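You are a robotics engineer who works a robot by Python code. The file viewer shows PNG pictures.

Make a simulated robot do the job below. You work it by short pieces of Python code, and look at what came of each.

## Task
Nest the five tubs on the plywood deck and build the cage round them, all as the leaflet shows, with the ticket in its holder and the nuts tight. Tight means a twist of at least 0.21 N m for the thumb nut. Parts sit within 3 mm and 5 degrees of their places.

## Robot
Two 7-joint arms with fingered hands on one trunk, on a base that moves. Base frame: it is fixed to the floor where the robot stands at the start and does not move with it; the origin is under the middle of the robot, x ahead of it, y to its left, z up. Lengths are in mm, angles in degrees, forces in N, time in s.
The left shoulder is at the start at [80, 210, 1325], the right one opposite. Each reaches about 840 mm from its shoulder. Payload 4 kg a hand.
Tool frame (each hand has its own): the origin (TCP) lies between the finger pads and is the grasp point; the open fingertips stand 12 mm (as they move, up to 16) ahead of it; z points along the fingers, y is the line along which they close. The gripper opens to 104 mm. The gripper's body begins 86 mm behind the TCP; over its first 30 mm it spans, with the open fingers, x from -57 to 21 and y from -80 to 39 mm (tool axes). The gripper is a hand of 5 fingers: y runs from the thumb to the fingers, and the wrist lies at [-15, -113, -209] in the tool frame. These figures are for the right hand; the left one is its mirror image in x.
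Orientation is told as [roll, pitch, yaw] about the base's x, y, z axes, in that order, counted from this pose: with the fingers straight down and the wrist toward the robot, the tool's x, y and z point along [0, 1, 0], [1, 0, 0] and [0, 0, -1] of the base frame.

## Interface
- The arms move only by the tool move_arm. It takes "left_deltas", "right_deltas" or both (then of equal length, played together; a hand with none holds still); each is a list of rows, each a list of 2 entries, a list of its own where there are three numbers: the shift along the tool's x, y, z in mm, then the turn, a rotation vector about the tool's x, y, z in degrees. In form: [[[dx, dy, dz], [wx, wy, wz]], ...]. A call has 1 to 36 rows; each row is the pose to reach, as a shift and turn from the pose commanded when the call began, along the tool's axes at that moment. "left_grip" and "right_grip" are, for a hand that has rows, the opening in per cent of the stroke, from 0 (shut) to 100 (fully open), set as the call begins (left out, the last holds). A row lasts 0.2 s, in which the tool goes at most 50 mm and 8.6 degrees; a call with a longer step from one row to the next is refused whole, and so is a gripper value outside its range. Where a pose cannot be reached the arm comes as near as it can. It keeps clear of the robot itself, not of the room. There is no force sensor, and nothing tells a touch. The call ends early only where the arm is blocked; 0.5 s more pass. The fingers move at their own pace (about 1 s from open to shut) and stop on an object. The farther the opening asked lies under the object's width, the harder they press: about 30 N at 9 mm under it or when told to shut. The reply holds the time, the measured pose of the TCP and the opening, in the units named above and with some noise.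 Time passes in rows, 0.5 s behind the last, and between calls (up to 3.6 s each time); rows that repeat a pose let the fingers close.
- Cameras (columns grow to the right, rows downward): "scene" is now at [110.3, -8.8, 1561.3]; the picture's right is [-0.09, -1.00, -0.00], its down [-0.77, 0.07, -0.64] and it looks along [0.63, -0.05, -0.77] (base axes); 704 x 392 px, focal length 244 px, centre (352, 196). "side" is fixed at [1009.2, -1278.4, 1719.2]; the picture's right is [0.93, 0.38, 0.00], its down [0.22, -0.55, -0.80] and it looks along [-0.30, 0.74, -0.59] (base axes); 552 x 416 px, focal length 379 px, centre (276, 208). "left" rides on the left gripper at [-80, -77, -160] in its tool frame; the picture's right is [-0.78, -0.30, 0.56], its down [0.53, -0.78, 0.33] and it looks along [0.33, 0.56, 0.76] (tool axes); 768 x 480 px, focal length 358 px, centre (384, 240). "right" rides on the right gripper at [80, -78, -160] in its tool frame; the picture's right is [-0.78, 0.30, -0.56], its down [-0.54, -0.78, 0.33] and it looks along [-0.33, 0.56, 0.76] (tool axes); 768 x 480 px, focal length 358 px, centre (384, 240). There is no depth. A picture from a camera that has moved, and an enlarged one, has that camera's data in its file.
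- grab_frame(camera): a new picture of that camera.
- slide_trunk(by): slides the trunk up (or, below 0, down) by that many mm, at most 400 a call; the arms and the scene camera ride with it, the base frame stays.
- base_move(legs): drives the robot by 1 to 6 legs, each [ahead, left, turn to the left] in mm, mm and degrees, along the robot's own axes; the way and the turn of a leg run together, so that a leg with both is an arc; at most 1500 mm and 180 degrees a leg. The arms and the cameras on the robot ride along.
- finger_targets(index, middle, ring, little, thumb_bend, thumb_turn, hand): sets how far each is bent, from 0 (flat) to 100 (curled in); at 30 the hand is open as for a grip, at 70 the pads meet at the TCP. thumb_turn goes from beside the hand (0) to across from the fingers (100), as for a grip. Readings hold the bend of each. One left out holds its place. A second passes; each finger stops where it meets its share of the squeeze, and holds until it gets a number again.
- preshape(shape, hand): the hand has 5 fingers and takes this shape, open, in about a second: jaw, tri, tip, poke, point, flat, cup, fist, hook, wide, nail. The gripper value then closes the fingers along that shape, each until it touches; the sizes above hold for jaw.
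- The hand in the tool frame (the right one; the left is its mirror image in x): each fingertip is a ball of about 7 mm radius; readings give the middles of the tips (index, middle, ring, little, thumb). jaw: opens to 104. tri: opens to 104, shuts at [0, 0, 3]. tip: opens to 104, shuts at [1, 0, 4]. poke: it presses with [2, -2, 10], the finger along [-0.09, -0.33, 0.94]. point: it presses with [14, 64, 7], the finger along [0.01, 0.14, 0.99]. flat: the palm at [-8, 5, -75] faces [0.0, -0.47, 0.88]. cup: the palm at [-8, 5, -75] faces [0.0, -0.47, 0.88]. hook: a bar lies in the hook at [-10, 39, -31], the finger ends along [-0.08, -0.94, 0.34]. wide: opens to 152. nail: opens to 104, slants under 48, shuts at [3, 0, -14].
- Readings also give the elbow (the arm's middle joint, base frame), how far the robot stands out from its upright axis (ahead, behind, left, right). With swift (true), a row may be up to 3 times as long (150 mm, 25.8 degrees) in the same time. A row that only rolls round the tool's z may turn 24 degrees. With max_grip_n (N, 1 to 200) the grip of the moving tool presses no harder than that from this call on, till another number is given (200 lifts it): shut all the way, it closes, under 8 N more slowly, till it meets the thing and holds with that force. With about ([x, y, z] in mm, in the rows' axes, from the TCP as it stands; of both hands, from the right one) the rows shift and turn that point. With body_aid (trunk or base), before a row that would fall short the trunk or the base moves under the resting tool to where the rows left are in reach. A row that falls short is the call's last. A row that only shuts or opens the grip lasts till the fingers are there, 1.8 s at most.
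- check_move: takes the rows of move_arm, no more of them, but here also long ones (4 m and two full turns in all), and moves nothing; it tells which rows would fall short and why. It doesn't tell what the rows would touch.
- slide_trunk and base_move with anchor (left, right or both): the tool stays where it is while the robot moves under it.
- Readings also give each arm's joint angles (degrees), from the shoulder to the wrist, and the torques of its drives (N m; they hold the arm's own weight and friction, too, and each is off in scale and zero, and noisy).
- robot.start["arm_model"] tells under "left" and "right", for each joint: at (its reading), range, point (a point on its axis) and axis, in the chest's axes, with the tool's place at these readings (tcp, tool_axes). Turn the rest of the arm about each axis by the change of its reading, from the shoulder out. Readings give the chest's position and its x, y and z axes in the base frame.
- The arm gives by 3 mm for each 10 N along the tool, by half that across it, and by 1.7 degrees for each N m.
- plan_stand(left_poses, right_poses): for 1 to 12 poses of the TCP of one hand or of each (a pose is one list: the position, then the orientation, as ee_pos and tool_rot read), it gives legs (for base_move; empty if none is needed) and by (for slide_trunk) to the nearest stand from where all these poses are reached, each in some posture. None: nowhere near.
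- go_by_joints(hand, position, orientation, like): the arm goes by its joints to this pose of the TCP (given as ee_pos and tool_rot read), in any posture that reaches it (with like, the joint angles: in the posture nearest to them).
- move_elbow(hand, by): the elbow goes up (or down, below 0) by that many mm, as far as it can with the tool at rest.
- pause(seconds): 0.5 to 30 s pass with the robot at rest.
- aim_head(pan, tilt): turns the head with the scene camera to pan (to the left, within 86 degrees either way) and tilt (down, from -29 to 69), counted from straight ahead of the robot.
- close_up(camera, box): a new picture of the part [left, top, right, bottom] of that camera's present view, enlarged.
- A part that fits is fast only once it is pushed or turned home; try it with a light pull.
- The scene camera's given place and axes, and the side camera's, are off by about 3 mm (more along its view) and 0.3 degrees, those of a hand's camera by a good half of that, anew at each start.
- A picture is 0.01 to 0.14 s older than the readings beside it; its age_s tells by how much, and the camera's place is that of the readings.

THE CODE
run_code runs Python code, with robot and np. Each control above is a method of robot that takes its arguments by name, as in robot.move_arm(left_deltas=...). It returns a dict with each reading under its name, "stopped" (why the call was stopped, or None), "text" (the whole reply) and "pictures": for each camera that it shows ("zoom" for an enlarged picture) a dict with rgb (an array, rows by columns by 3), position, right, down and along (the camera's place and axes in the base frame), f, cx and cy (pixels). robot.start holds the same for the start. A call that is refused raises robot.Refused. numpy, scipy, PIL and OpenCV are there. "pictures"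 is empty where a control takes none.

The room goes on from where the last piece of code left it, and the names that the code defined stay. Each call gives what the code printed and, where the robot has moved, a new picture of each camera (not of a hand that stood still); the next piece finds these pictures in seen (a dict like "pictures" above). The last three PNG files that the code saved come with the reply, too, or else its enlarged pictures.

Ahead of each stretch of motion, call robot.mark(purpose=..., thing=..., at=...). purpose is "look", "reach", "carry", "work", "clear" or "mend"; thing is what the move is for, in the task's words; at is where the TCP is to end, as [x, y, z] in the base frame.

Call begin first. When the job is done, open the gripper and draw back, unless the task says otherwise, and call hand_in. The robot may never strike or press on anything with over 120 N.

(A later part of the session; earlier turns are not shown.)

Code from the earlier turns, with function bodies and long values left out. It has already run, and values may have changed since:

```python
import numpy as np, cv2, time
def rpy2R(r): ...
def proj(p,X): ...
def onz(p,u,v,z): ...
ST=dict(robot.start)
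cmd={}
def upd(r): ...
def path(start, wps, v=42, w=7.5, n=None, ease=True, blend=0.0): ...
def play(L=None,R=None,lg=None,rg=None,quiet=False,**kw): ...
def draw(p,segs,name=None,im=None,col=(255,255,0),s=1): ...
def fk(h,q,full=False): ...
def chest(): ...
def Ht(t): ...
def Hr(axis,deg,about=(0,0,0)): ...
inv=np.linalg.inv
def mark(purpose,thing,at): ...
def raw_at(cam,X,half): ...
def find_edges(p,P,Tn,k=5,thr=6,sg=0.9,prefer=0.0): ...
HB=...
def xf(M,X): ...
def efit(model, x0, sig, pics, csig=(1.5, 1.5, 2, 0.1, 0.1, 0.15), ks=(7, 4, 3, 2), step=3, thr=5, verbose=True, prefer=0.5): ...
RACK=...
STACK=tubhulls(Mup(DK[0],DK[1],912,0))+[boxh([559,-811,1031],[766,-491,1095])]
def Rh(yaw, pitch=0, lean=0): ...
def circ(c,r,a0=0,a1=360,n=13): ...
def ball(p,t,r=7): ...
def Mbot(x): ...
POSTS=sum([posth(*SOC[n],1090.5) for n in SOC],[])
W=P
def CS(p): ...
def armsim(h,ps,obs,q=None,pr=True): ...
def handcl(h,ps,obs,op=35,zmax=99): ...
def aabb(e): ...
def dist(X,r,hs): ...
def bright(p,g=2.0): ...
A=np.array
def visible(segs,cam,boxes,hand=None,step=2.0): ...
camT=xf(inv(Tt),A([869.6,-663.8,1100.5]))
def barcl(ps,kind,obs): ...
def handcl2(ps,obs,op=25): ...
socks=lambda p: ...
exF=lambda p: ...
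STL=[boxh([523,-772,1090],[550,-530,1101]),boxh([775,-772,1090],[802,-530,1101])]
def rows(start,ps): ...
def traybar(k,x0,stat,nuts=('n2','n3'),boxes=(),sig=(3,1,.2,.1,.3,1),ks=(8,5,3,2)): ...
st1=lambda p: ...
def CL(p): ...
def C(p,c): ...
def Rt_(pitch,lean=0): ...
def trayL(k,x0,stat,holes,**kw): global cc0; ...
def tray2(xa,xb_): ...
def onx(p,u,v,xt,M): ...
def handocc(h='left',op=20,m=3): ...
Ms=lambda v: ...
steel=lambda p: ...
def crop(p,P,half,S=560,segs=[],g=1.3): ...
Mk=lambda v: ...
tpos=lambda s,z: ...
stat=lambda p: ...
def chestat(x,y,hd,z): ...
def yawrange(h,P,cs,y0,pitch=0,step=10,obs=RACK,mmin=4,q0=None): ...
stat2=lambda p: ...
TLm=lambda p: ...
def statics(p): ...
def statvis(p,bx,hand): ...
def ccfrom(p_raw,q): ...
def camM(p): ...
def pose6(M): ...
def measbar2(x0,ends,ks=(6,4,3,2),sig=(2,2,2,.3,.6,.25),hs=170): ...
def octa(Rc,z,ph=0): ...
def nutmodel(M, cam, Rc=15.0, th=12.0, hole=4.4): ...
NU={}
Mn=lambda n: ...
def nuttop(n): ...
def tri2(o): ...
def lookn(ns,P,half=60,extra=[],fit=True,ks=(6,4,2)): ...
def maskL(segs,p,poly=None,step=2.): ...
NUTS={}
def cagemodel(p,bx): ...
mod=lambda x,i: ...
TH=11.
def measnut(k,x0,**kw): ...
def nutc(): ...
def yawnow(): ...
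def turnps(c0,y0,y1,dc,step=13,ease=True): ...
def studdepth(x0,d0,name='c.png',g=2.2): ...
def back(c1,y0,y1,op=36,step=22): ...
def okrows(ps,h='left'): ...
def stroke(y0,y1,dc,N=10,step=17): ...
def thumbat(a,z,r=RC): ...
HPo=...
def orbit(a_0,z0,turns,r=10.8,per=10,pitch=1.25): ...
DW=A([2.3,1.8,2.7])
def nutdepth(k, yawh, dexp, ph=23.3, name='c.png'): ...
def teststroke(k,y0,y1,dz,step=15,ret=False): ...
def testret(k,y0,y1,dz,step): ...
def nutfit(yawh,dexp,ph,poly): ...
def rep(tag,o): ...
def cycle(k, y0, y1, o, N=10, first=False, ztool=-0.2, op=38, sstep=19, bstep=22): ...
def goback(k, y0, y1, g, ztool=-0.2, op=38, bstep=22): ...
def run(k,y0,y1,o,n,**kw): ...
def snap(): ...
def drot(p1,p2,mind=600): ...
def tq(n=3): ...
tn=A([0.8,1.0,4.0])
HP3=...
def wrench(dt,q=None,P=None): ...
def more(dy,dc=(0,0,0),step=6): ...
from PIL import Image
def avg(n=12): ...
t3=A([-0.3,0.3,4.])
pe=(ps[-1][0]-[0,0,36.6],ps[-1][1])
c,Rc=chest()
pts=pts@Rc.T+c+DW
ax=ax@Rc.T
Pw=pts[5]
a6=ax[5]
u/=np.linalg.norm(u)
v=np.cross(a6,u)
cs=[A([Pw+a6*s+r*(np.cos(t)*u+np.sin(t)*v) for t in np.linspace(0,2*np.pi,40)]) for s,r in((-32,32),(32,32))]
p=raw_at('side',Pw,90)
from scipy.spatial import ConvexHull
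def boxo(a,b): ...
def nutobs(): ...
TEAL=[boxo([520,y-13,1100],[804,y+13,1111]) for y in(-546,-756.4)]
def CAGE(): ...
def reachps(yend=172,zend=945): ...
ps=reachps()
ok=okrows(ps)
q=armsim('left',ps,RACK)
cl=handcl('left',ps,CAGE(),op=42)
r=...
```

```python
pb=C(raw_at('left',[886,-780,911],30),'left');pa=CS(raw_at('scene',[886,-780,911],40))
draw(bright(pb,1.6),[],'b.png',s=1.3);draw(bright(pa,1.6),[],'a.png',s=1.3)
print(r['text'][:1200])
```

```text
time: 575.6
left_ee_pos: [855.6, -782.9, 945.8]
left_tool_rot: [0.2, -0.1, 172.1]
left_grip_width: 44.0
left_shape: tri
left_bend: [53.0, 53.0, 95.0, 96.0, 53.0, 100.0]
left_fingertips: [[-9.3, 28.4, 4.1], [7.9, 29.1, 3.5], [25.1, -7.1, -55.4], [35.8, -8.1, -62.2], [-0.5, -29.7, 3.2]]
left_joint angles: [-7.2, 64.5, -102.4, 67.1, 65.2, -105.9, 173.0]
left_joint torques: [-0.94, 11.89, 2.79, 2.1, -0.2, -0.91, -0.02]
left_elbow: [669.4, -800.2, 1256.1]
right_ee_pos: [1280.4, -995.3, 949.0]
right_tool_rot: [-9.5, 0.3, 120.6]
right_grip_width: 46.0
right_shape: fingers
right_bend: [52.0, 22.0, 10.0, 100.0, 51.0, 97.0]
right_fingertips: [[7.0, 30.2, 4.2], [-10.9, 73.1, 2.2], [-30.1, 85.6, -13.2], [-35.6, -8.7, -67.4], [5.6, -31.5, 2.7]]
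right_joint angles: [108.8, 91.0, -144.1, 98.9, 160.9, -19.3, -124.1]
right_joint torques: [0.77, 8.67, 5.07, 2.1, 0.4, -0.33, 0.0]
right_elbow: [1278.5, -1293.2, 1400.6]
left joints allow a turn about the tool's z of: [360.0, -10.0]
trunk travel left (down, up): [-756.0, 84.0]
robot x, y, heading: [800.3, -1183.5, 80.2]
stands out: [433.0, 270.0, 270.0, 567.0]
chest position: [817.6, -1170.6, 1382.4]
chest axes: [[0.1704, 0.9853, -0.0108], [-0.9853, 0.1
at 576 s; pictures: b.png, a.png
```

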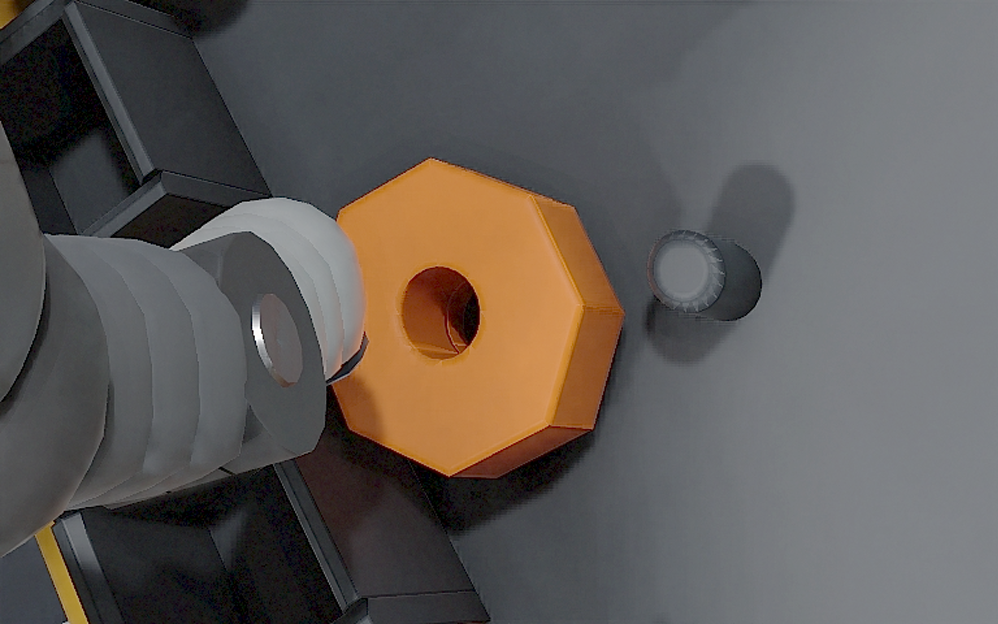

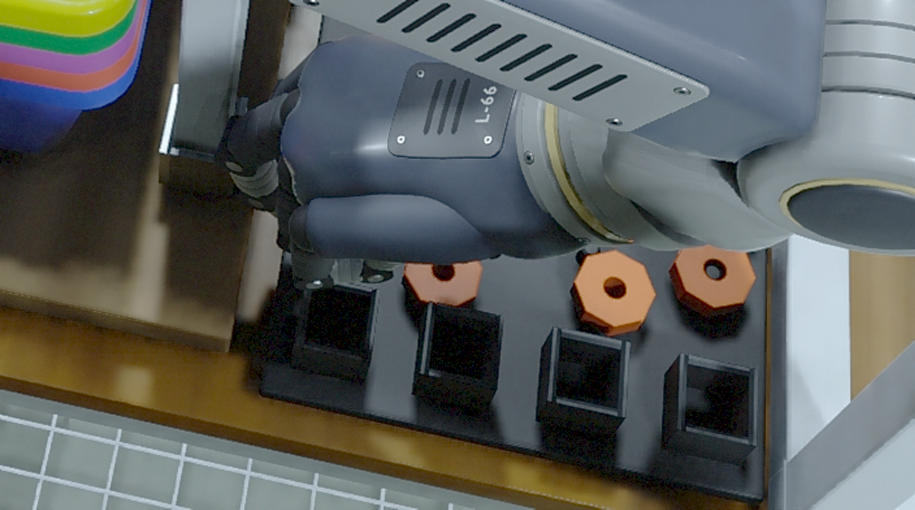

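```python
pw=C(raw_at('left',[900,-775,911],75),'left')
pegs=[[849.6,-761.4],[895.6,-761.4],[941.7,-761.5]]
def pegm(): return [circ([x,y,904],2.6,0,360,10) for x,y in pegs]
X,e=tri2([(pb,(441/1.3,313/1.3)),(pa,(443/1.3,271/1.3))]);print(X,e,onz(pb,441/1.3,313/1.3,911.4),onz(pa,443/1.3,271/1.3,911.4))
c0=onz(pb,441/1.3,313/1.3,911.4);cr=onz(pb,431/1.3,158/1.3,911.4);ya=np.degrees(np.arctan2(*(cr-c0)[[1,0]]))%45;print(ya,np.linalg.norm(cr-c0))
x0=np.r_[c0,0,0,ya];M=Mbot(x0)
keep=lambda S:proj(pb,S)[:,0].min()>372/1.3
loc=[xf(inv(M),S) for S in nutmodel(M,pb,th=TH) if keep(S)]
x,pp,sd=efit(lambda x,i:[xf(Mbot(x),S) for S in loc],x0,[2,2,.2,4,4,6],[pb],csig=(.01,)*6,ks=(8,4,2),step=.7)
print(x.round(2),sd.round(2));draw(bright(pb,1.6),[xf(Mbot(x),S) for S in nutmodel(Mbot(x),pb,th=TH)]+pegm(),'b.png',s=1.3)
sock=[A([[a,-800.5,921],[b,-800.5,921],[b,-828,921],[a,-828,921],[a,-800.5,921]]) for a,b in((836,863),(881.5,909),(927,955))]
draw(bright(pw,1.8),pegm()+sock+nuttop('n2')+[xf(Mbot(x),S) for S in nutmodel(Mbot(x),pb,th=TH)],'a.png',s=1.6)
```

```text
[ 886.3 -784.9  912.6] 0.36330950985483734 [ 886.3 -785.5  911.4] [ 886.1 -784.2  911.4]
16.12301310357327 15.007382849717535
n [95] of [117] med px 0.12 cam [[0.0, 0.0, 0.0, -0.0, 0.0, -0.0]]
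[ 886.1 -785.5  911.4   -1.2    0.8   15.9] [0.1 0.1 0.2 0.4 0.3 0.5]
at 576 s; pictures: b.png, a.png
```

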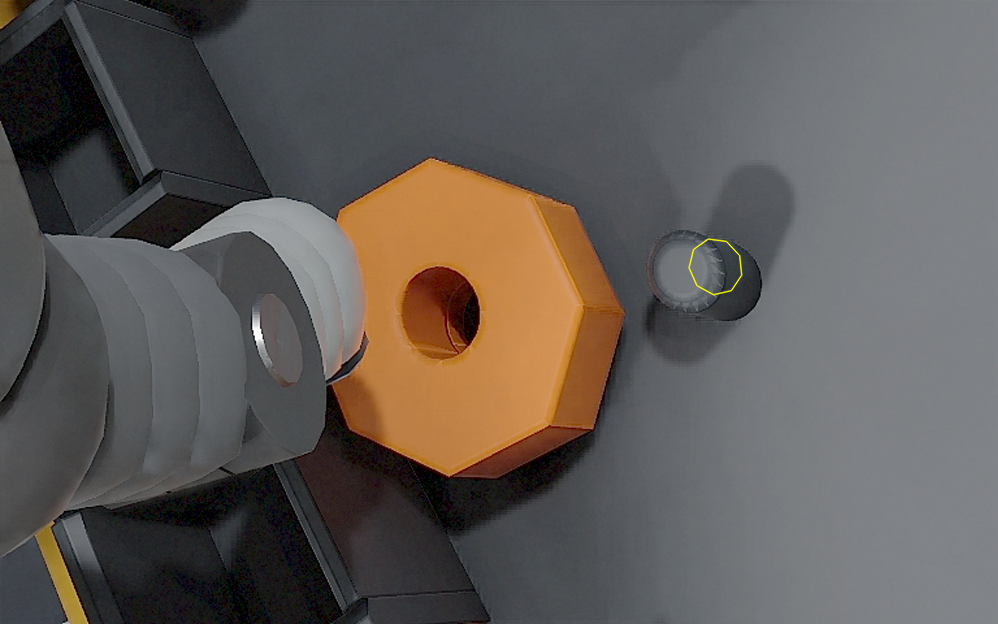

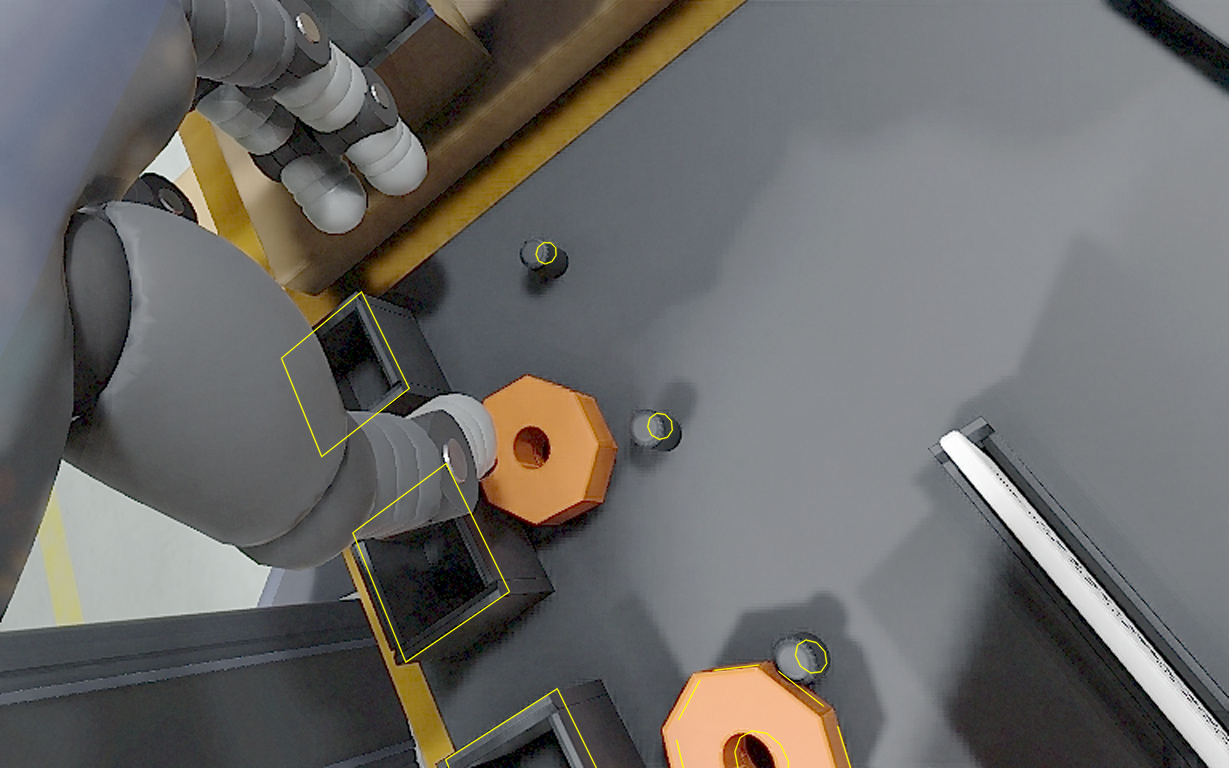

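```python
for z in(904,907,909,911): print(z,onz(pb,684/1.3,270/1.3,z).round(1))
W['n0']=A([886.1,-785.3,911.4]);NU['n0']=A([886.1,-785.3,15.9,15.])
sockm=[S for a,b in((836,863),(881.5,909),(927,955)) for S in [A([[a+2,-800.5,921],[b-2,-800.5,921]])]]
def wristcl(q=None):
    c,Rc=chest();Pt,Rt,pts,ax=fk('left',A(ST['left_joint angles']) if q is None else q,True);pts=pts@Rc.T+c+DW;ax=ax@Rc.T;Pw=pts[5];a6=ax[5];u=np.cross(a6,[0,0,1.]);u/=np.linalg.norm(u);v=np.cross(a6,u)
    X=A([Pw+a6*s+r*(np.cos(t)*u+np.sin(t)*v) for t in np.linspace(0,2*np.pi,40) for s,r in((-38,25),(-30,33),(0,33),(30,33),(38,25))]);return round(float(dist(X,np.zeros(len(X)),RACK)),1),Pw.round(),a6.round(2)
print(wristcl())
yw=174;u=A([np.cos(np.radians(yw)),np.sin(np.radians(yw)),0]);cfin=W['n0']+u*29.5+[0,.6,0];print(cfin)
dW=A([1.7,1.9,1.4]);R_=Rh(yw,0);pg=A([*cfin[:2],906.8])-R_@t3-dW
ps=path(cmd['left'],[(pg+[0,0,22],R_),(pg,R_)],v=12);print(len(ps),okrows(ps));q=armsim('left',ps,RACK);print(wristcl(q))
mark('reach','thumb nut',pg)
r=upd(robot.finger_targets(thumb_bend=35,hand='left'));print(ST['left_fingertips'],ST['left_bend'])
tp=A(ST['left_fingertips'])@R_.T+pg+dW;print(tp.round(1),np.linalg.norm(tp[4,:2]-W['n0'][:2]))
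```

```text
904 [ 894.2 -764.2  904. ]
907 [ 895.  -763.4  907. ]
909 [ 895.5 -762.9  909. ]
911 [ 896.  -762.4  911. ]
(14.3, array([ 967., -814., 1159.]), array([-0. , -1. , -0.1]))
[ 856.8 -781.6  911.4]
5 True
[(1, 1), (2, 1), (3, 1), (4, 1), (5, 1)] [  -9.   52.  -88.   60.   46. -109.  167.] elbow [ 677. -831. 1196.] wrist [ 969. -809. 1121.]
(9.9, array([ 969., -809., 1121.]), array([ 0.1, -1. , -0.1]))
[[-9.3, 28.4, 4.1], [7.9, 29.1, 3.5], [25.1, -7.1, -55.4], [35.8, -8.1, -62.2], [3.7, -53.6, 3.3]] [53.0, 53.0, 95.0, 96.0, 35.0, 100.0]
[[ 829.8 -769.7  906.7]
 [ 827.3 -786.8  907.3]
 [ 861.5 -807.7  966.2]
 [ 861.3 -818.4  973. ]
 [ 909.9 -791.2  907.5]] 24.574085974818125
at 577 s; pictures: scene, left, side
```

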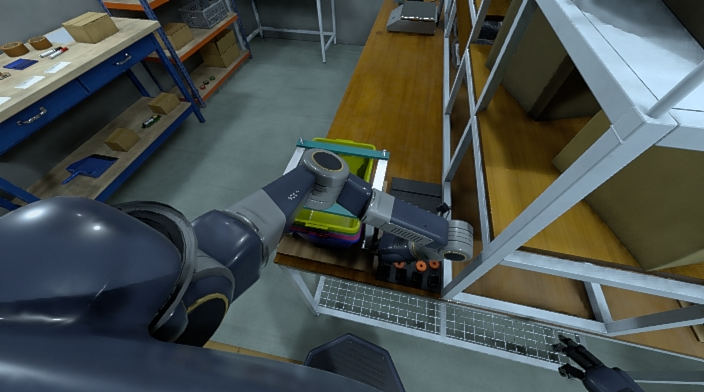

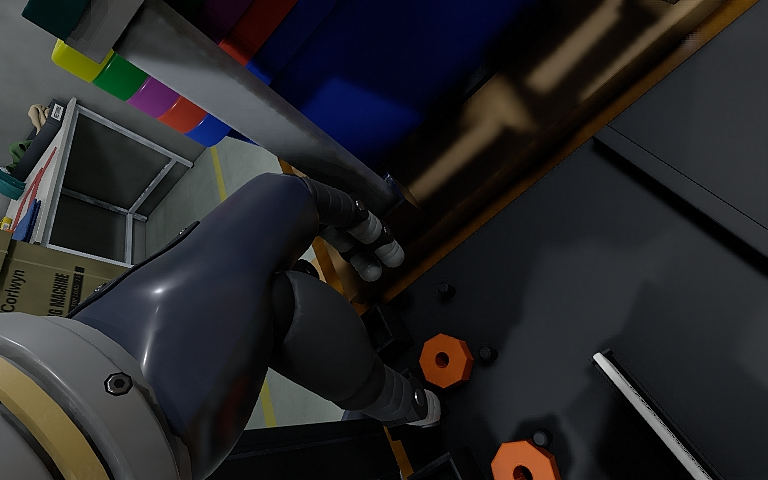

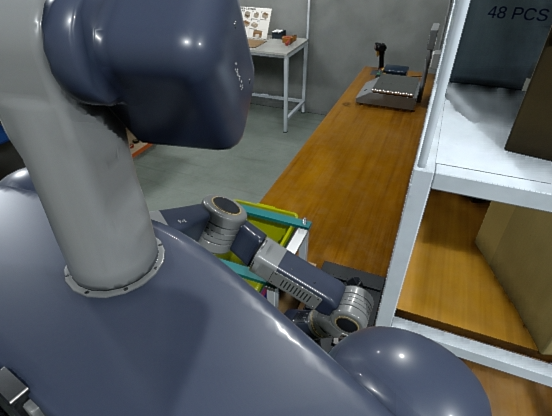

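```python
R_=Rh(174.5,0);pg=A([cfin[0],cfin[1]+1.0,906.9])-R_@t3-dW
ps=path(cmd['left'],[(pg+[0,0,24],R_),(pg,R_)],v=10)
if okrows(ps):
    r=play(L=ps);print(wristcl(),ST['left_fingertips'],ST['left_joint torques'])
    tp=lookn(['n0','n2'],[880,-778,911],half=55,extra=sockm)
```

```text
left pos [855.4, -783.2, 909.1] rot [-0.2, 0.0, 174.5] w 67.9 | cmd [ 855.3 -782.8  909.5] [  0.    0.  174.5] q [-9.8, 61.1, -103.5, 60.2, 64.3, -101.3, 173.1] elbow [676.8, -811.4, 1243.1]
(12.8, array([ 968., -811., 1122.]), array([-0. , -1. , -0.1])) [[-9.3, 28.4, 4.1], [7.9, 29.1, 3.5], [25.1, -7.1, -55.4], [35.8, -8.1, -62.2], [3.7, -53.6, 3.3]] [-1.05, 12.29, 2.49, 2.08, -0.05, -0.98, -0.04]
n [28] of [37] med px 0.24 cam [[-0.07, 0.31, 1.04, -0.0, 0.01, -0.0]]
true tcp - cmd [2.6 0.3 0.5]
index [ 830.5 -770.5  905.9] thumb [ 910.9 -791.3  906.7] mid [ 870.7 -780.9  906.3]
at 578 s; pictures: scene, left, side, b.png, a.png
```

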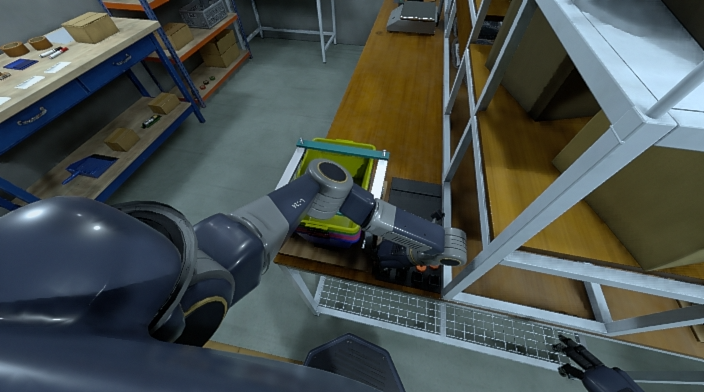

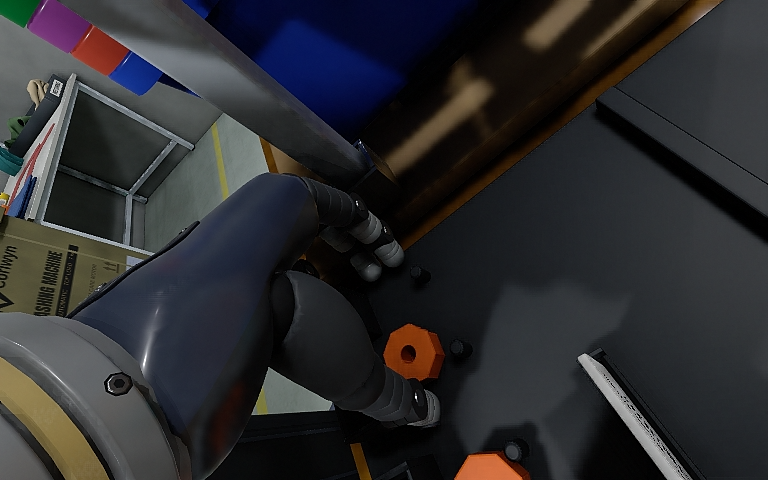

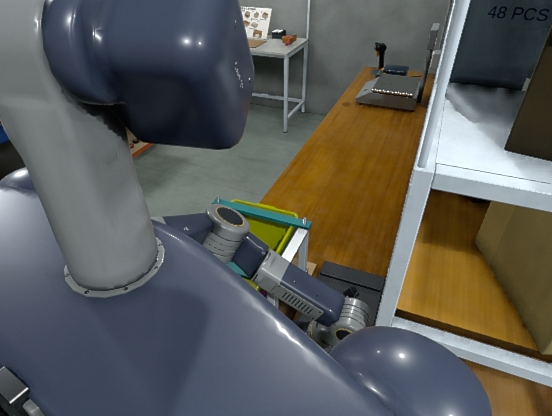

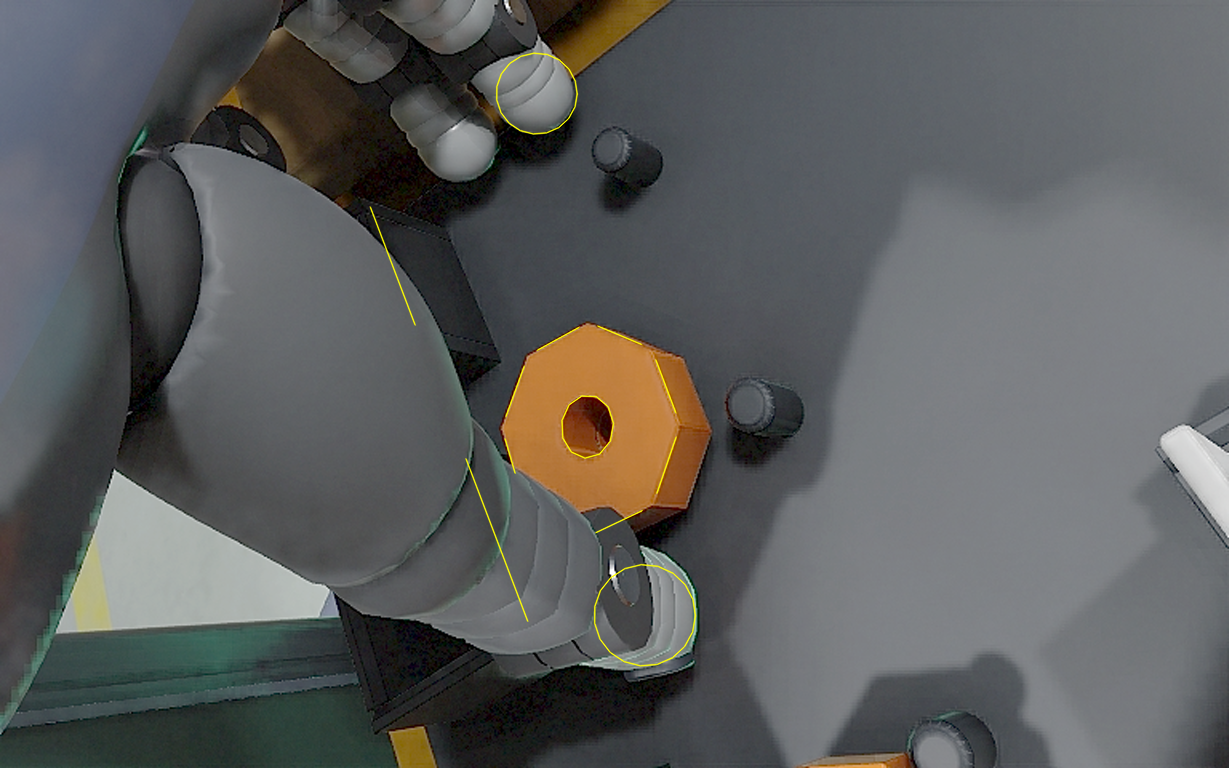

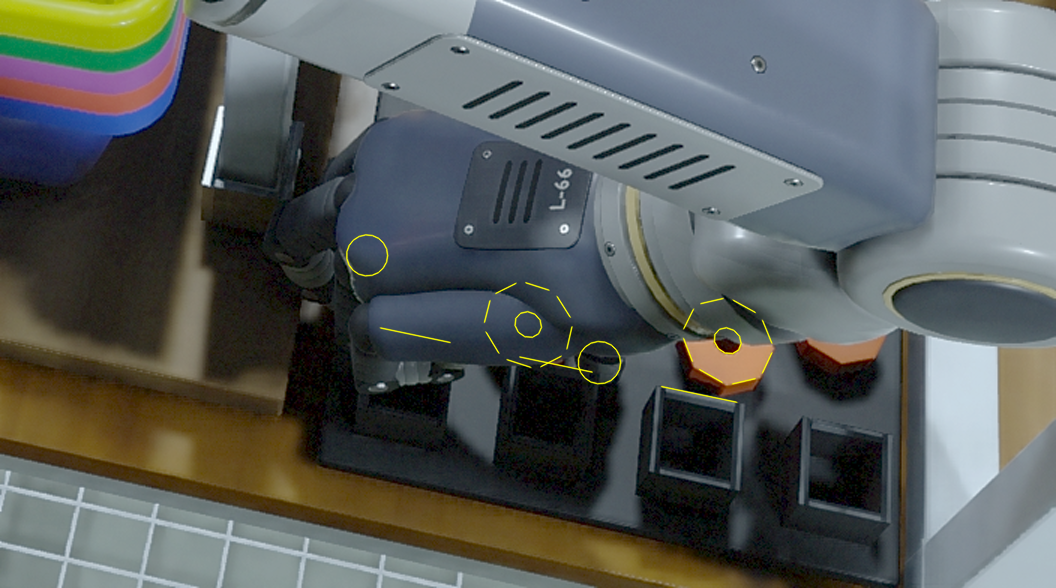

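```python
mark('reach','thumb nut',cmd['left'][0])
r=upd(robot.finger_targets(thumb_bend=56,hand='left'));print(ST['left_fingertips'],ST['left_bend'])
o=nutfit(yawnow(),5,22.5,HPo);rep('open',o);print(o['x'].round(1))
pb=C(raw_at('left',[860,-780,911],45),'left');draw(bright(pb,1.7),[xf(Mbot(o['x']),S) for S in nutmodel(Mbot(o['x']),pb,th=TH)],'b.png',s=1.4)
```

```text
[[-9.3, 28.4, 4.1], [7.9, 29.1, 3.5], [25.1, -7.1, -55.4], [35.8, -8.1, -62.2], [0.2, -27.1, 2.7]] [53.0, 53.0, 95.0, 96.0, 56.0, 100.0]
 open d 3.88 ph 18.6 fit 0.41 in-tool [-3.1, -4.7, -0.3] [-9.3, 28.4, 4.1] [0.2, -27.1, 2.7] q7 -0.03 defl [0.6, -0.5, -0.3] 578.9
[ 863.9 -779.5  911.2    0.8   -1.   193.1]
at 579 s; pictures: scene, left, side, b.png
```

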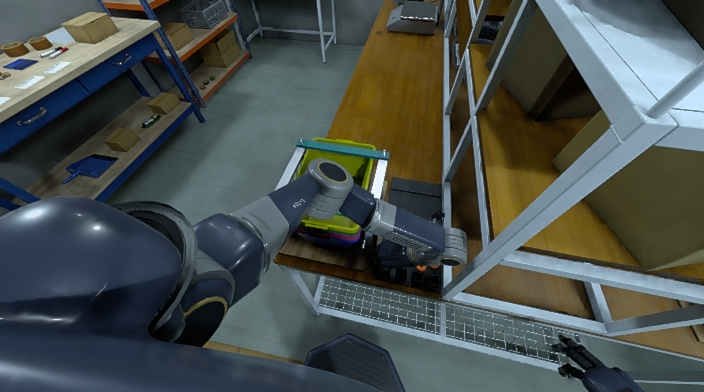

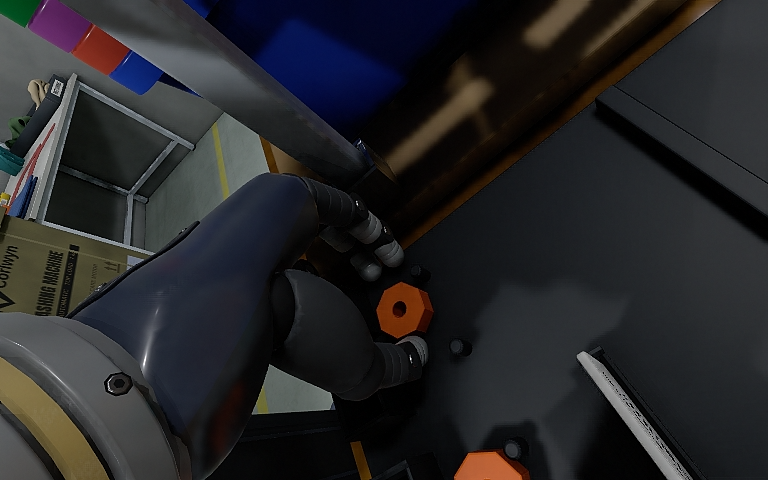

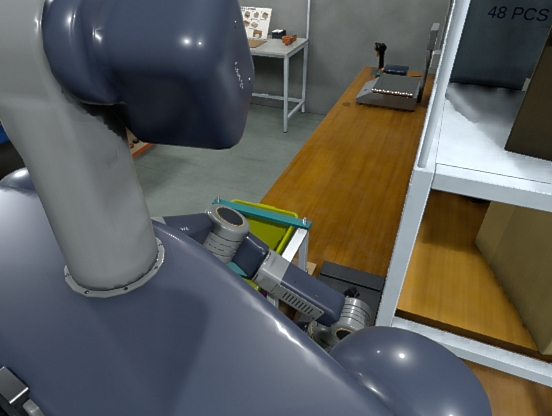

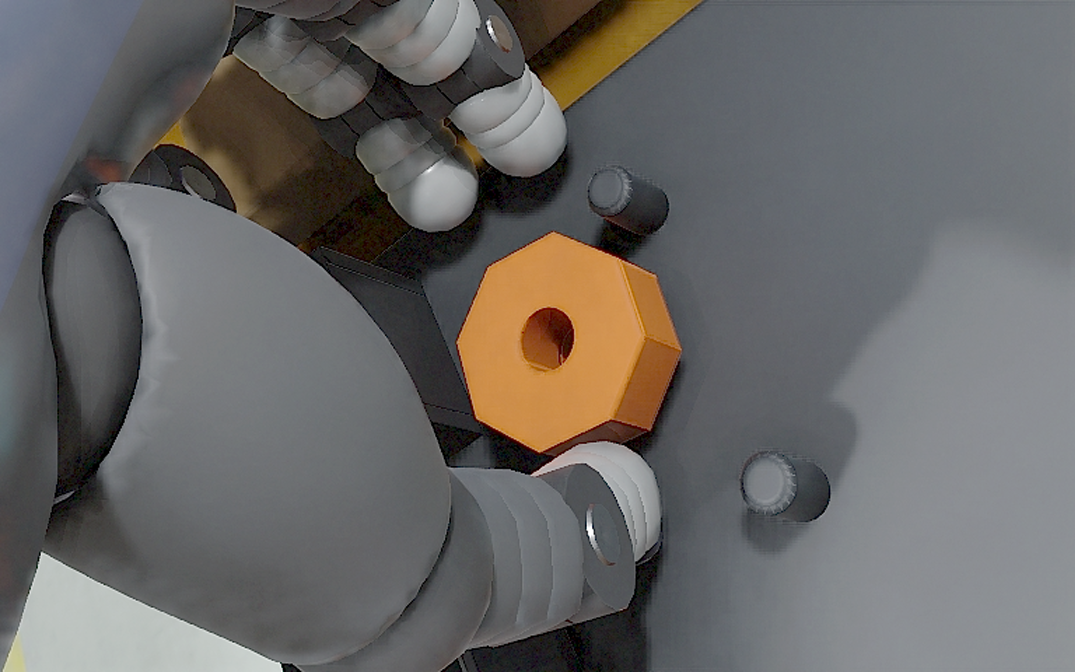

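```python
Rt=rpy2R(ST['left_tool_rot']);Ptrue=pb['position']-Rt@camT
for z in(908,910): print(z,onz(pb,610/1.4,189/1.4,z).round(1),(Rt.T@(onz(pb,610/1.4,189/1.4,z)-Ptrue)).round(1))
print('foot',onz(pb,640/1.4,208/1.4,897).round(1))
pk=Rt.T@(onz(pb,610/1.4,189/1.4,909)-Ptrue)
sx=-1.6;print('index to peg',np.linalg.norm(A([-8.8+sx,18.])-pk[:2]))
pg2=cmd['left'][0]+cmd['left'][1]@A([sx,0,-.9]);R2=Rh(173.5,0)
r=play(L=[(pg2,R2)]*4,lg=0,max_grip_n=10);print(ST['left_fingertips'],ST['left_bend'],ST['left_shape'])
o=nutfit(yawnow(),5,22.5,HP3);rep('grip',o);print(o['x'].round(1))
pb=C(raw_at('left',[860,-780,911],45),'left');draw(bright(pb,1.7),[xf(Mbot(o['x']),S) for S in nutmodel(Mbot(o['x']),pb,th=TH)],'b.png',s=1.4)
```

```text
908 [ 849.3 -762.3  908. ] [-18.8  11.6   2.8]
910 [ 850.5 -761.7  910. ] [-19.5  10.4   0.8]
foot [ 848.4 -763.1  897. ]
index to peg 11.207292532338487
left pos [856.6, -781.7, 910.1] rot [0.0, 0.1, 173.5] w 22.2 | cmd [ 855.5 -781.3  910.4] [  0.    0.  173.5] q [-9.7, 61.3, -103.6, 60.3, 64.1, -101.2, 172.2] elbow [676.8, -809.3, 1240.3]
[[-8.6, 18.8, 4.1], [7.5, 15.8, 4.3], [25.1, -7.1, -55.4], [35.8, -8.1, -62.2], [-0.8, -20.4, 3.0]] [61.0, 63.0, 95.0, 96.0, 61.0, 100.0] tri
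 grip d 3.92 ph 16.7 fit 0.38 in-tool [-2.3, -0.1, 0.2] [-8.6, 18.8, 4.1] [-0.8, -20.4, 3.0] q7 -0.04 defl [1.1, -0.4, -0.3] 580.2
[ 859.6 -777.6  911.7   -1.1    1.   190.2]
at 580 s; pictures: scene, left, side, b.png
```

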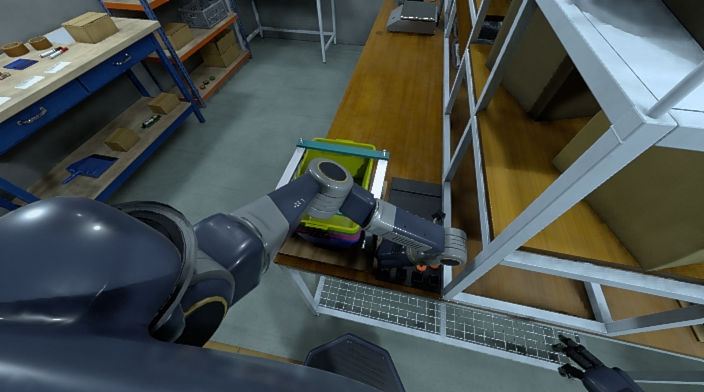

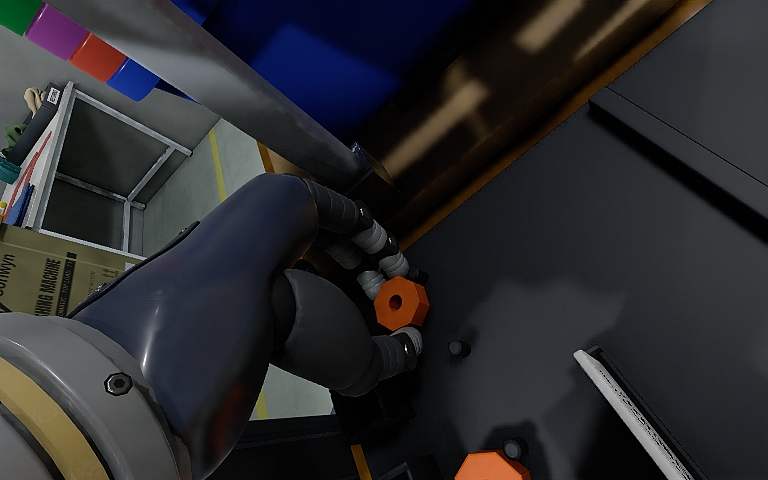

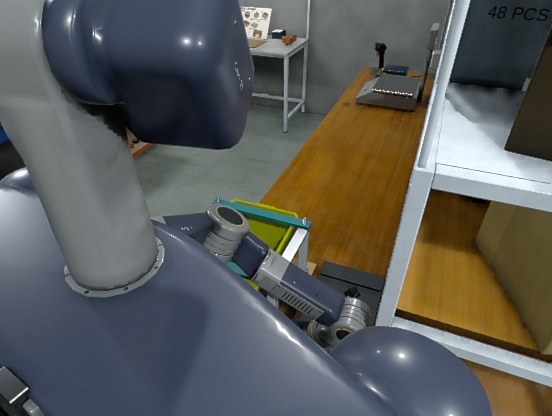

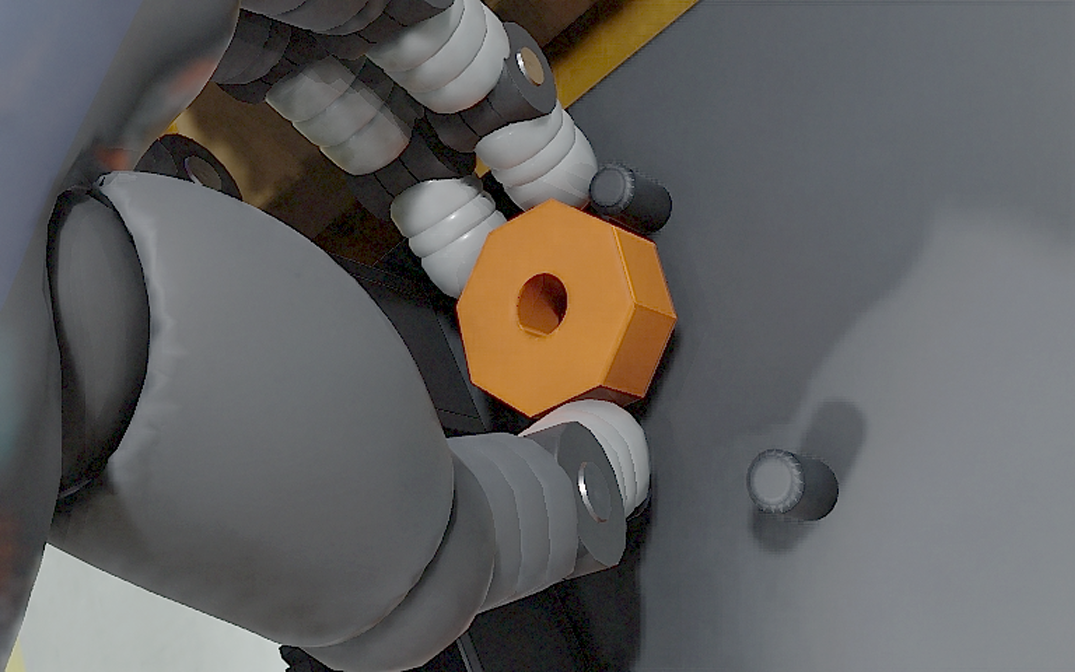

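```python
tn=A([-2.3,-0.1,4.2]);o0=o
def carryps(k,yend,zc=1150.,mid=None):
    c=nutc();p0=cmd['left'][0];y=yawnow()%360
    tgt=A([*W[k][:2],0])-DW+[0,0,1126.9+11+9-4.]   # body bottom 9 above the stud top
    f=lambda P,yy:(A(P,float)-Rh(yy,0)@tn,Rh(yy,0))
    wp=[f(c+[0,0,18],y),f(c+[0,0,60],y-6),f(c+[6,4,130],y-14),f(c+[10,10,215],y-18),f([c[0]-8,c[1]+22,1160],y-18),f([*(tgt[:2]+(c[:2]-tgt[:2])*.12),1162],yend-1),f(tgt+[0,0,8],yend),f(tgt,yend)]
    a=path(cmd['left'],wp[:1],v=9,ease=False)
    return a+path(a[-1],wp[1:],v=40,w=6)
ps=carryps('NL',170);print(len(ps),okrows(ps));q=A(ST['left_joint angles']);out=[]
for p_ in ps: q=armsim('left',[p_],RACK,q=q,pr=False);out.append(wristcl(q)[0])
print(out);armsim('left',ps,CAGE());print(handcl('left',ps,CAGE(),op=22))
for y1 in(-10,-25):
    R_=ps[-1][1];c_=ps[-1][0]+R_@tn-[0,0,17];st=turnps(c_,170,y1,[0,0,0],step=18,ease=False);rt=turnps(c_,y1,y1+180,[0,0,0],step=23,ease=False)
    print(y1,okrows(ps[1::2][:-1]+[ps[-1]]+st+rt));armsim('left',st,CAGE(),q=q)
```

```text
19 True
[11.7, 11.5, 13.9, 13.6, 17.0, 17.4, 17.6, 26.5, 50.4, 82.0, 116.2, 153.3, 188.2, 215.1, 242.8, 271.2, 300.5, 331.7, 340.1]
[(2, 31), (2, 33), (3, 45), (2, 74), (4, 116), (5, 158), (6, 199), (8, 232), (9, 236), (11, 222), (11, 212), (12, 206), (12, 205), (13, 210), (14, 218), (15, 227), (16, 224), (18, 210), (18, 199)] [  40.   94. -102.   68.   66.  -97.  117.] elbow [ 454. -811. 1411.] wrist [ 645. -582. 1356.]
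[17, 17, 17, 17, 16, 14, 23, 27, 31, 31, 40, 59, 62, 62, 63, 53, 36, 20, 14]
-10 True
[(28, 188), (34, 191), (37, 185), (40, 183), (38, 186), (39, 191), (43, 191), (37, 189), (25, 177), (14, 168)] [  39.   82.  -69.   20.  103. -101. -107.] elbow [ 462. -809. 1334.] wrist [ 428. -509. 1339.]
left hand would fall short: row 20 (row 20: joint 4 at its end (1 is at the shoulder); short by 1.0 mm and 5.0 degrees; another posture of the arm reaches the last pose; with body_aid the robot looks for a place from which the rows are in reach)
left fingertips at the last pose, as now bent (base frame): [[520.0, -534.0, 1123.0], [516.0, -551.0, 1123.0], [529.0, -576.0, 1183.0], [526.0, -586.0, 1189.0], [553.0, -559.0, 1124.0]]
-25 False
[(27, 188), (34, 191), (37, 185), (40, 183), (39, 185), (39, 190), (43, 191), (39, 189), (27, 179), (15, 168), (-7, 172)] [  29.   85.  -69.    3.   98. -109. -127.] elbow [ 507. -783. 1351.] wrist [ 443. -488. 1341.]
at 580 s; pictures: scene, side
```

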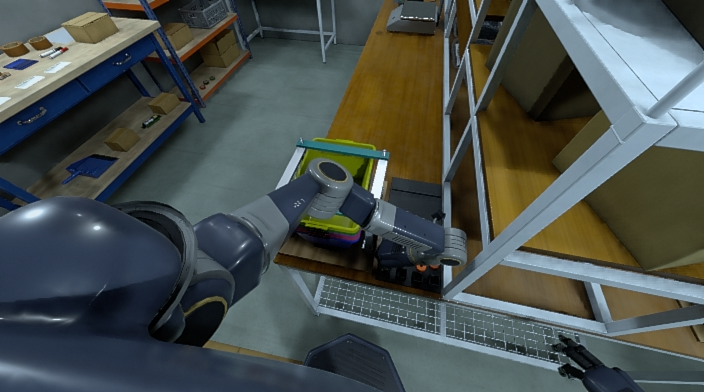

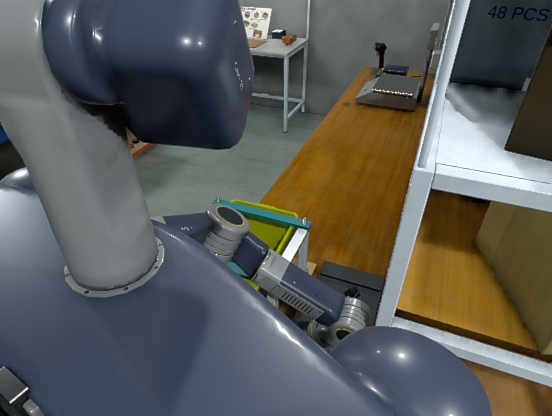

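```python
ps=carryps('NL',188)
if okrows(ps):
    mark('carry','thumb nut',A([*W['NL'][:2],1130.])-DW);r=play(L=ps);print(ST['left_fingertips'])
    o=nutfit(yawnow(),5,16.7,HP3);rep('grip',o);print(o['x'].round(1))
    x,pics=measnut('NL',o['x'],poly=HP3)
```

```text
left pos [534.2, -550.2, 1145.1] rot [0.1, -0.1, -172.1] w 22.2 | cmd [ 534.6 -549.9 1144.4] [   0.    0. -172.] q [31.9, 101.3, -118.0, 57.3, 86.7, -96.3, 129.3] elbow [482.8, -803.3, 1450.4]
[[-8.6, 17.7, 3.5], [9.1, 15.2, 3.1], [25.0, -4.9, -66.5], [37.0, -4.5, -70.1], [1.2, -17.5, 2.7]]
 grip d 3.80 ph 13.2 fit 0.55 in-tool [-2.8, 0.8, -0.8] [-8.6, 17.7, 3.5] [1.2, -17.5, 2.7] q7 0.04 defl [-0.4, -0.3, 0.7] 584.5
[ 535.4 -544.5 1147.4    2.2   -0.8 -158.8]
n [185, 480] of [323, 648] med px 0.21 cam [[-1.38, -0.15, -1.08, -0.1, -0.11, -0.03], [0.82, -1.24, 0.11, 0.01, 0.01, 0.07]]
n [193, 481] of [330, 655] med px 0.21 cam [[0.32, -0.06, -0.11, -0.01, -0.1, 0.0], [0.0, -0.13, 0.1, -0.01, -0.0, 0.01]]
bottom - stud top [-0.13, 0.28, 12.22] axis [-1.5, 2.1] yaw -157.6 sd [0.22, 0.16, 0.2, 0.83, 0.95, 1.85]
true tcp - cmd [2.2 2.4 3.7] tips in nut [[15.4, -10.6, -4.9], [-16.2, 7.7, -5.2]]
at 584 s; pictures: scene, left, side, a.png, b.png
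```

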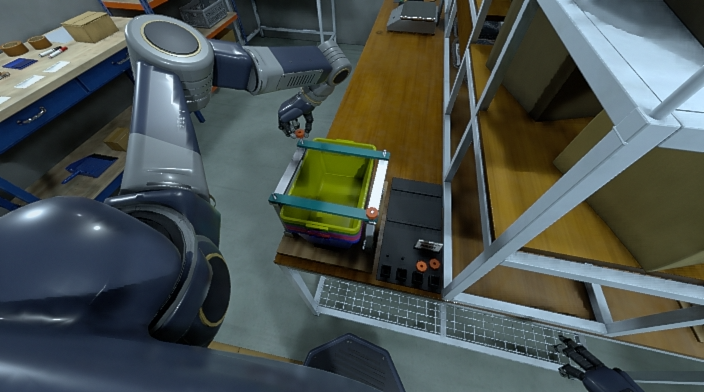

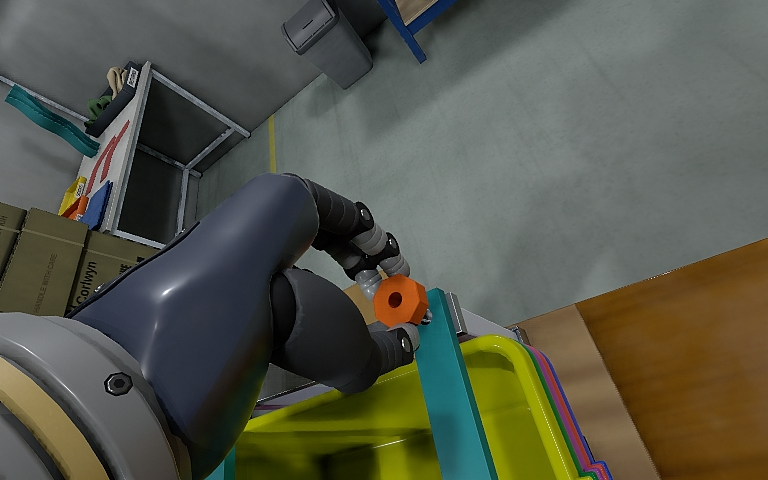

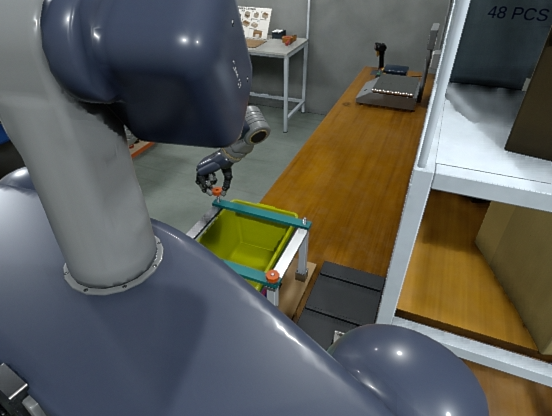

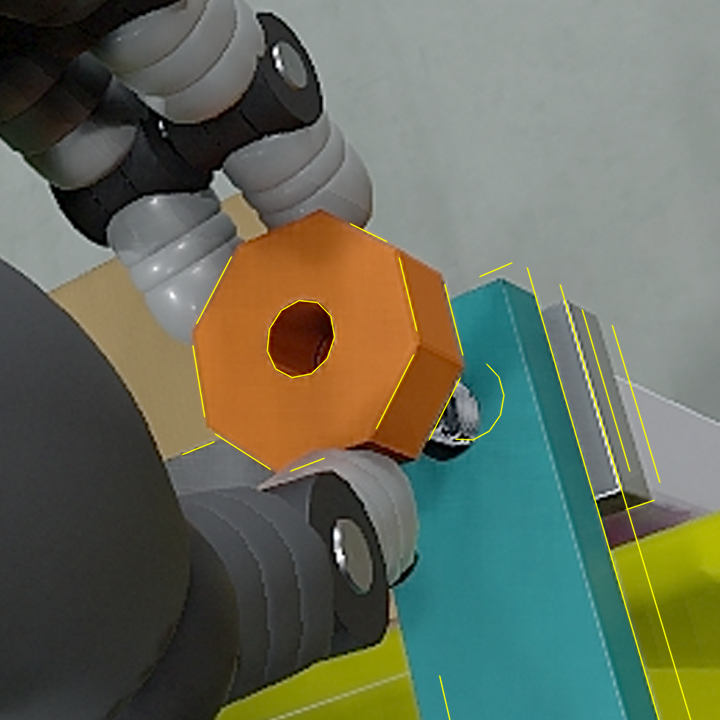

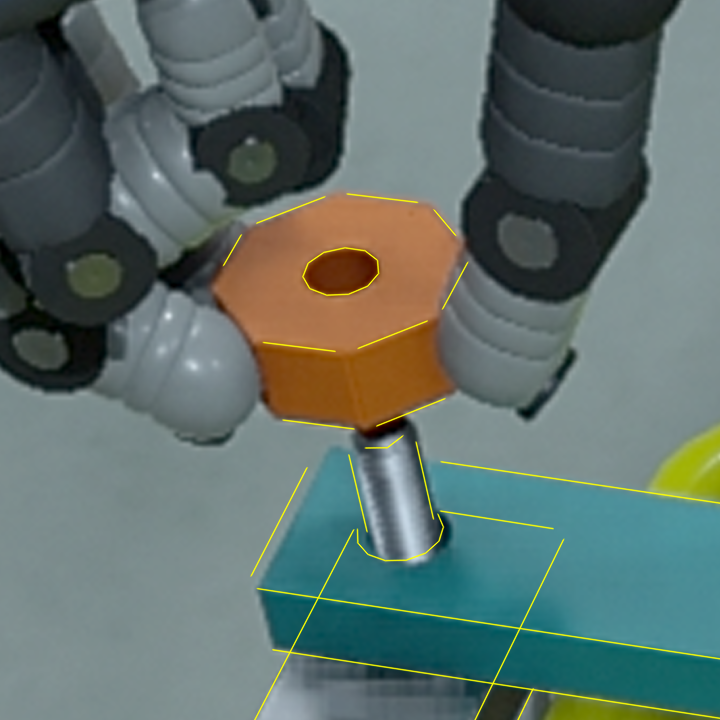

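```python
def measnut2(k,x0,poly,shifts=((0,0,0),),half=75,scene=True,other='scene',show_=True):
    P=(W[k]+x0[:3])/2;p0=C(raw_at('left',P,half),'left');ps_=[CS(raw_at('scene',P,70)) if other=='scene' else raw_at('side',P,70)] if scene else []
    hand=handocc(op=25,m=1);res=[]
    for sh in shifts:
        pics=[dict(p0,position=A(p0['position'])+sh)]+ps_;x=x0.copy();x[:3]+=sh
        for it in range(2):
            M=Mbot(x);nb=(M@Hr([0,0,1],22.5)@Ht([0,0,-6]),(14,14,6.3))
            loc=[[xf(inv(M),S) for S in maskL(nutmodel(M,pics[0],th=TH),pics[0],poly,1.)]];ex=[maskL(cagemodel(pics[0],[nb]),pics[0],poly)]
            if scene: loc.append([xf(inv(M),S) for S in visible(nutmodel(M,pics[1],th=TH),pics[1],[],hand)]);ex.append(visible(cagemodel(pics[1],[nb]),pics[1],[],hand))
            mod=lambda x,i,loc=loc,ex=ex:[xf(Mbot(x),S) for S in loc[i]]+ex[i]
            x,pics,sd=efit(mod,x,(2,2,2,4,4,6),pics,csig=[(2,2,2,.2,.2,.2),(1,1,1,.04,.04,.08)][:len(pics)],ks=(7,4,3,2) if it==0 else (3,2),step=1.5,verbose=False)
        sc=[]
        for i,p in enumerate(pics):
            L=[S for S in mod(x,i)];Pp=np.vstack([np.linspace(a,b,max(1,int(np.linalg.norm(b-a)/1.5))+1)[:-1] for S in L for a,b in zip(S[:-1],S[1:])]);Tn=np.vstack([np.tile((b-a)/(np.linalg.norm(b-a)+1e-9),(max(1,int(np.linalg.norm(b-a)/1.5)),1)) for S in L for a,b in zip(S[:-1],S[1:])])
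            e,nr,ok=find_edges(p,Pp,Tn,k=2,thr=5);sc.append(float(np.mean(ok&(abs(((proj(p,Pp)-e)*nr).sum(1))<1))))
        M=Mbot(x);Rt=rpy2R(ST['left_tool_rot']);P_=pics[0]['position']-Rt@camT;dv=xf(M,A([0,0,-TH]))-W[k]
        print(sh,'score',np.round(sc,2),'bottom-stud',dv.round(2),'axis',np.degrees(M[:2,2]).round(1),'yaw %.1f'%x[5],'tcp-cmd',(P_-cmd['left'][0]).round(1))
        res.append((sum(sc),x,pics,mod,dv))
    s,x,pics,mod,dv=max(res,key=lambda t:t[0])
    for i,p in enumerate(pics): Image.fromarray(crop(p,P,50,S=760,segs=mod(x,i),g=1.5)[1]).save('ab'[i]+'.png')
    return x,dv
x,dv=measnut2('NL',x-np.r_[-1.0,0,1,0,0,0]*0,HP3,shifts=[(0,0,0),(0,2,0),(-1,2.5,-1.5),(0,3.5,0)])
```

```text
(0, 0, 0) score [0.7 0.9] bottom-stud [-0.   0.3 12.2] axis [-1.6  2. ] yaw -158.0 tcp-cmd [2.2 2.3 3.4]
(0, 2, 0) score [0.9 0.9] bottom-stud [-1.3  2.8 10. ] axis [-1.1  1.9] yaw -158.0 tcp-cmd [1.3 4.5 3.1]
(-1, 2.5, -1.5) score [0.9 0.9] bottom-stud [-1.3  2.9 10. ] axis [-1.1  2. ] yaw -157.8 tcp-cmd [1.1 4.6 3. ]
(0, 3.5, 0) score [0.9 0.8] bottom-stud [-0.4  3.7 11.8] axis [-1.1  1.7] yaw -158.0 tcp-cmd [2.2 5.1 3.7]
at 584 s; pictures: a.png, b.png
```

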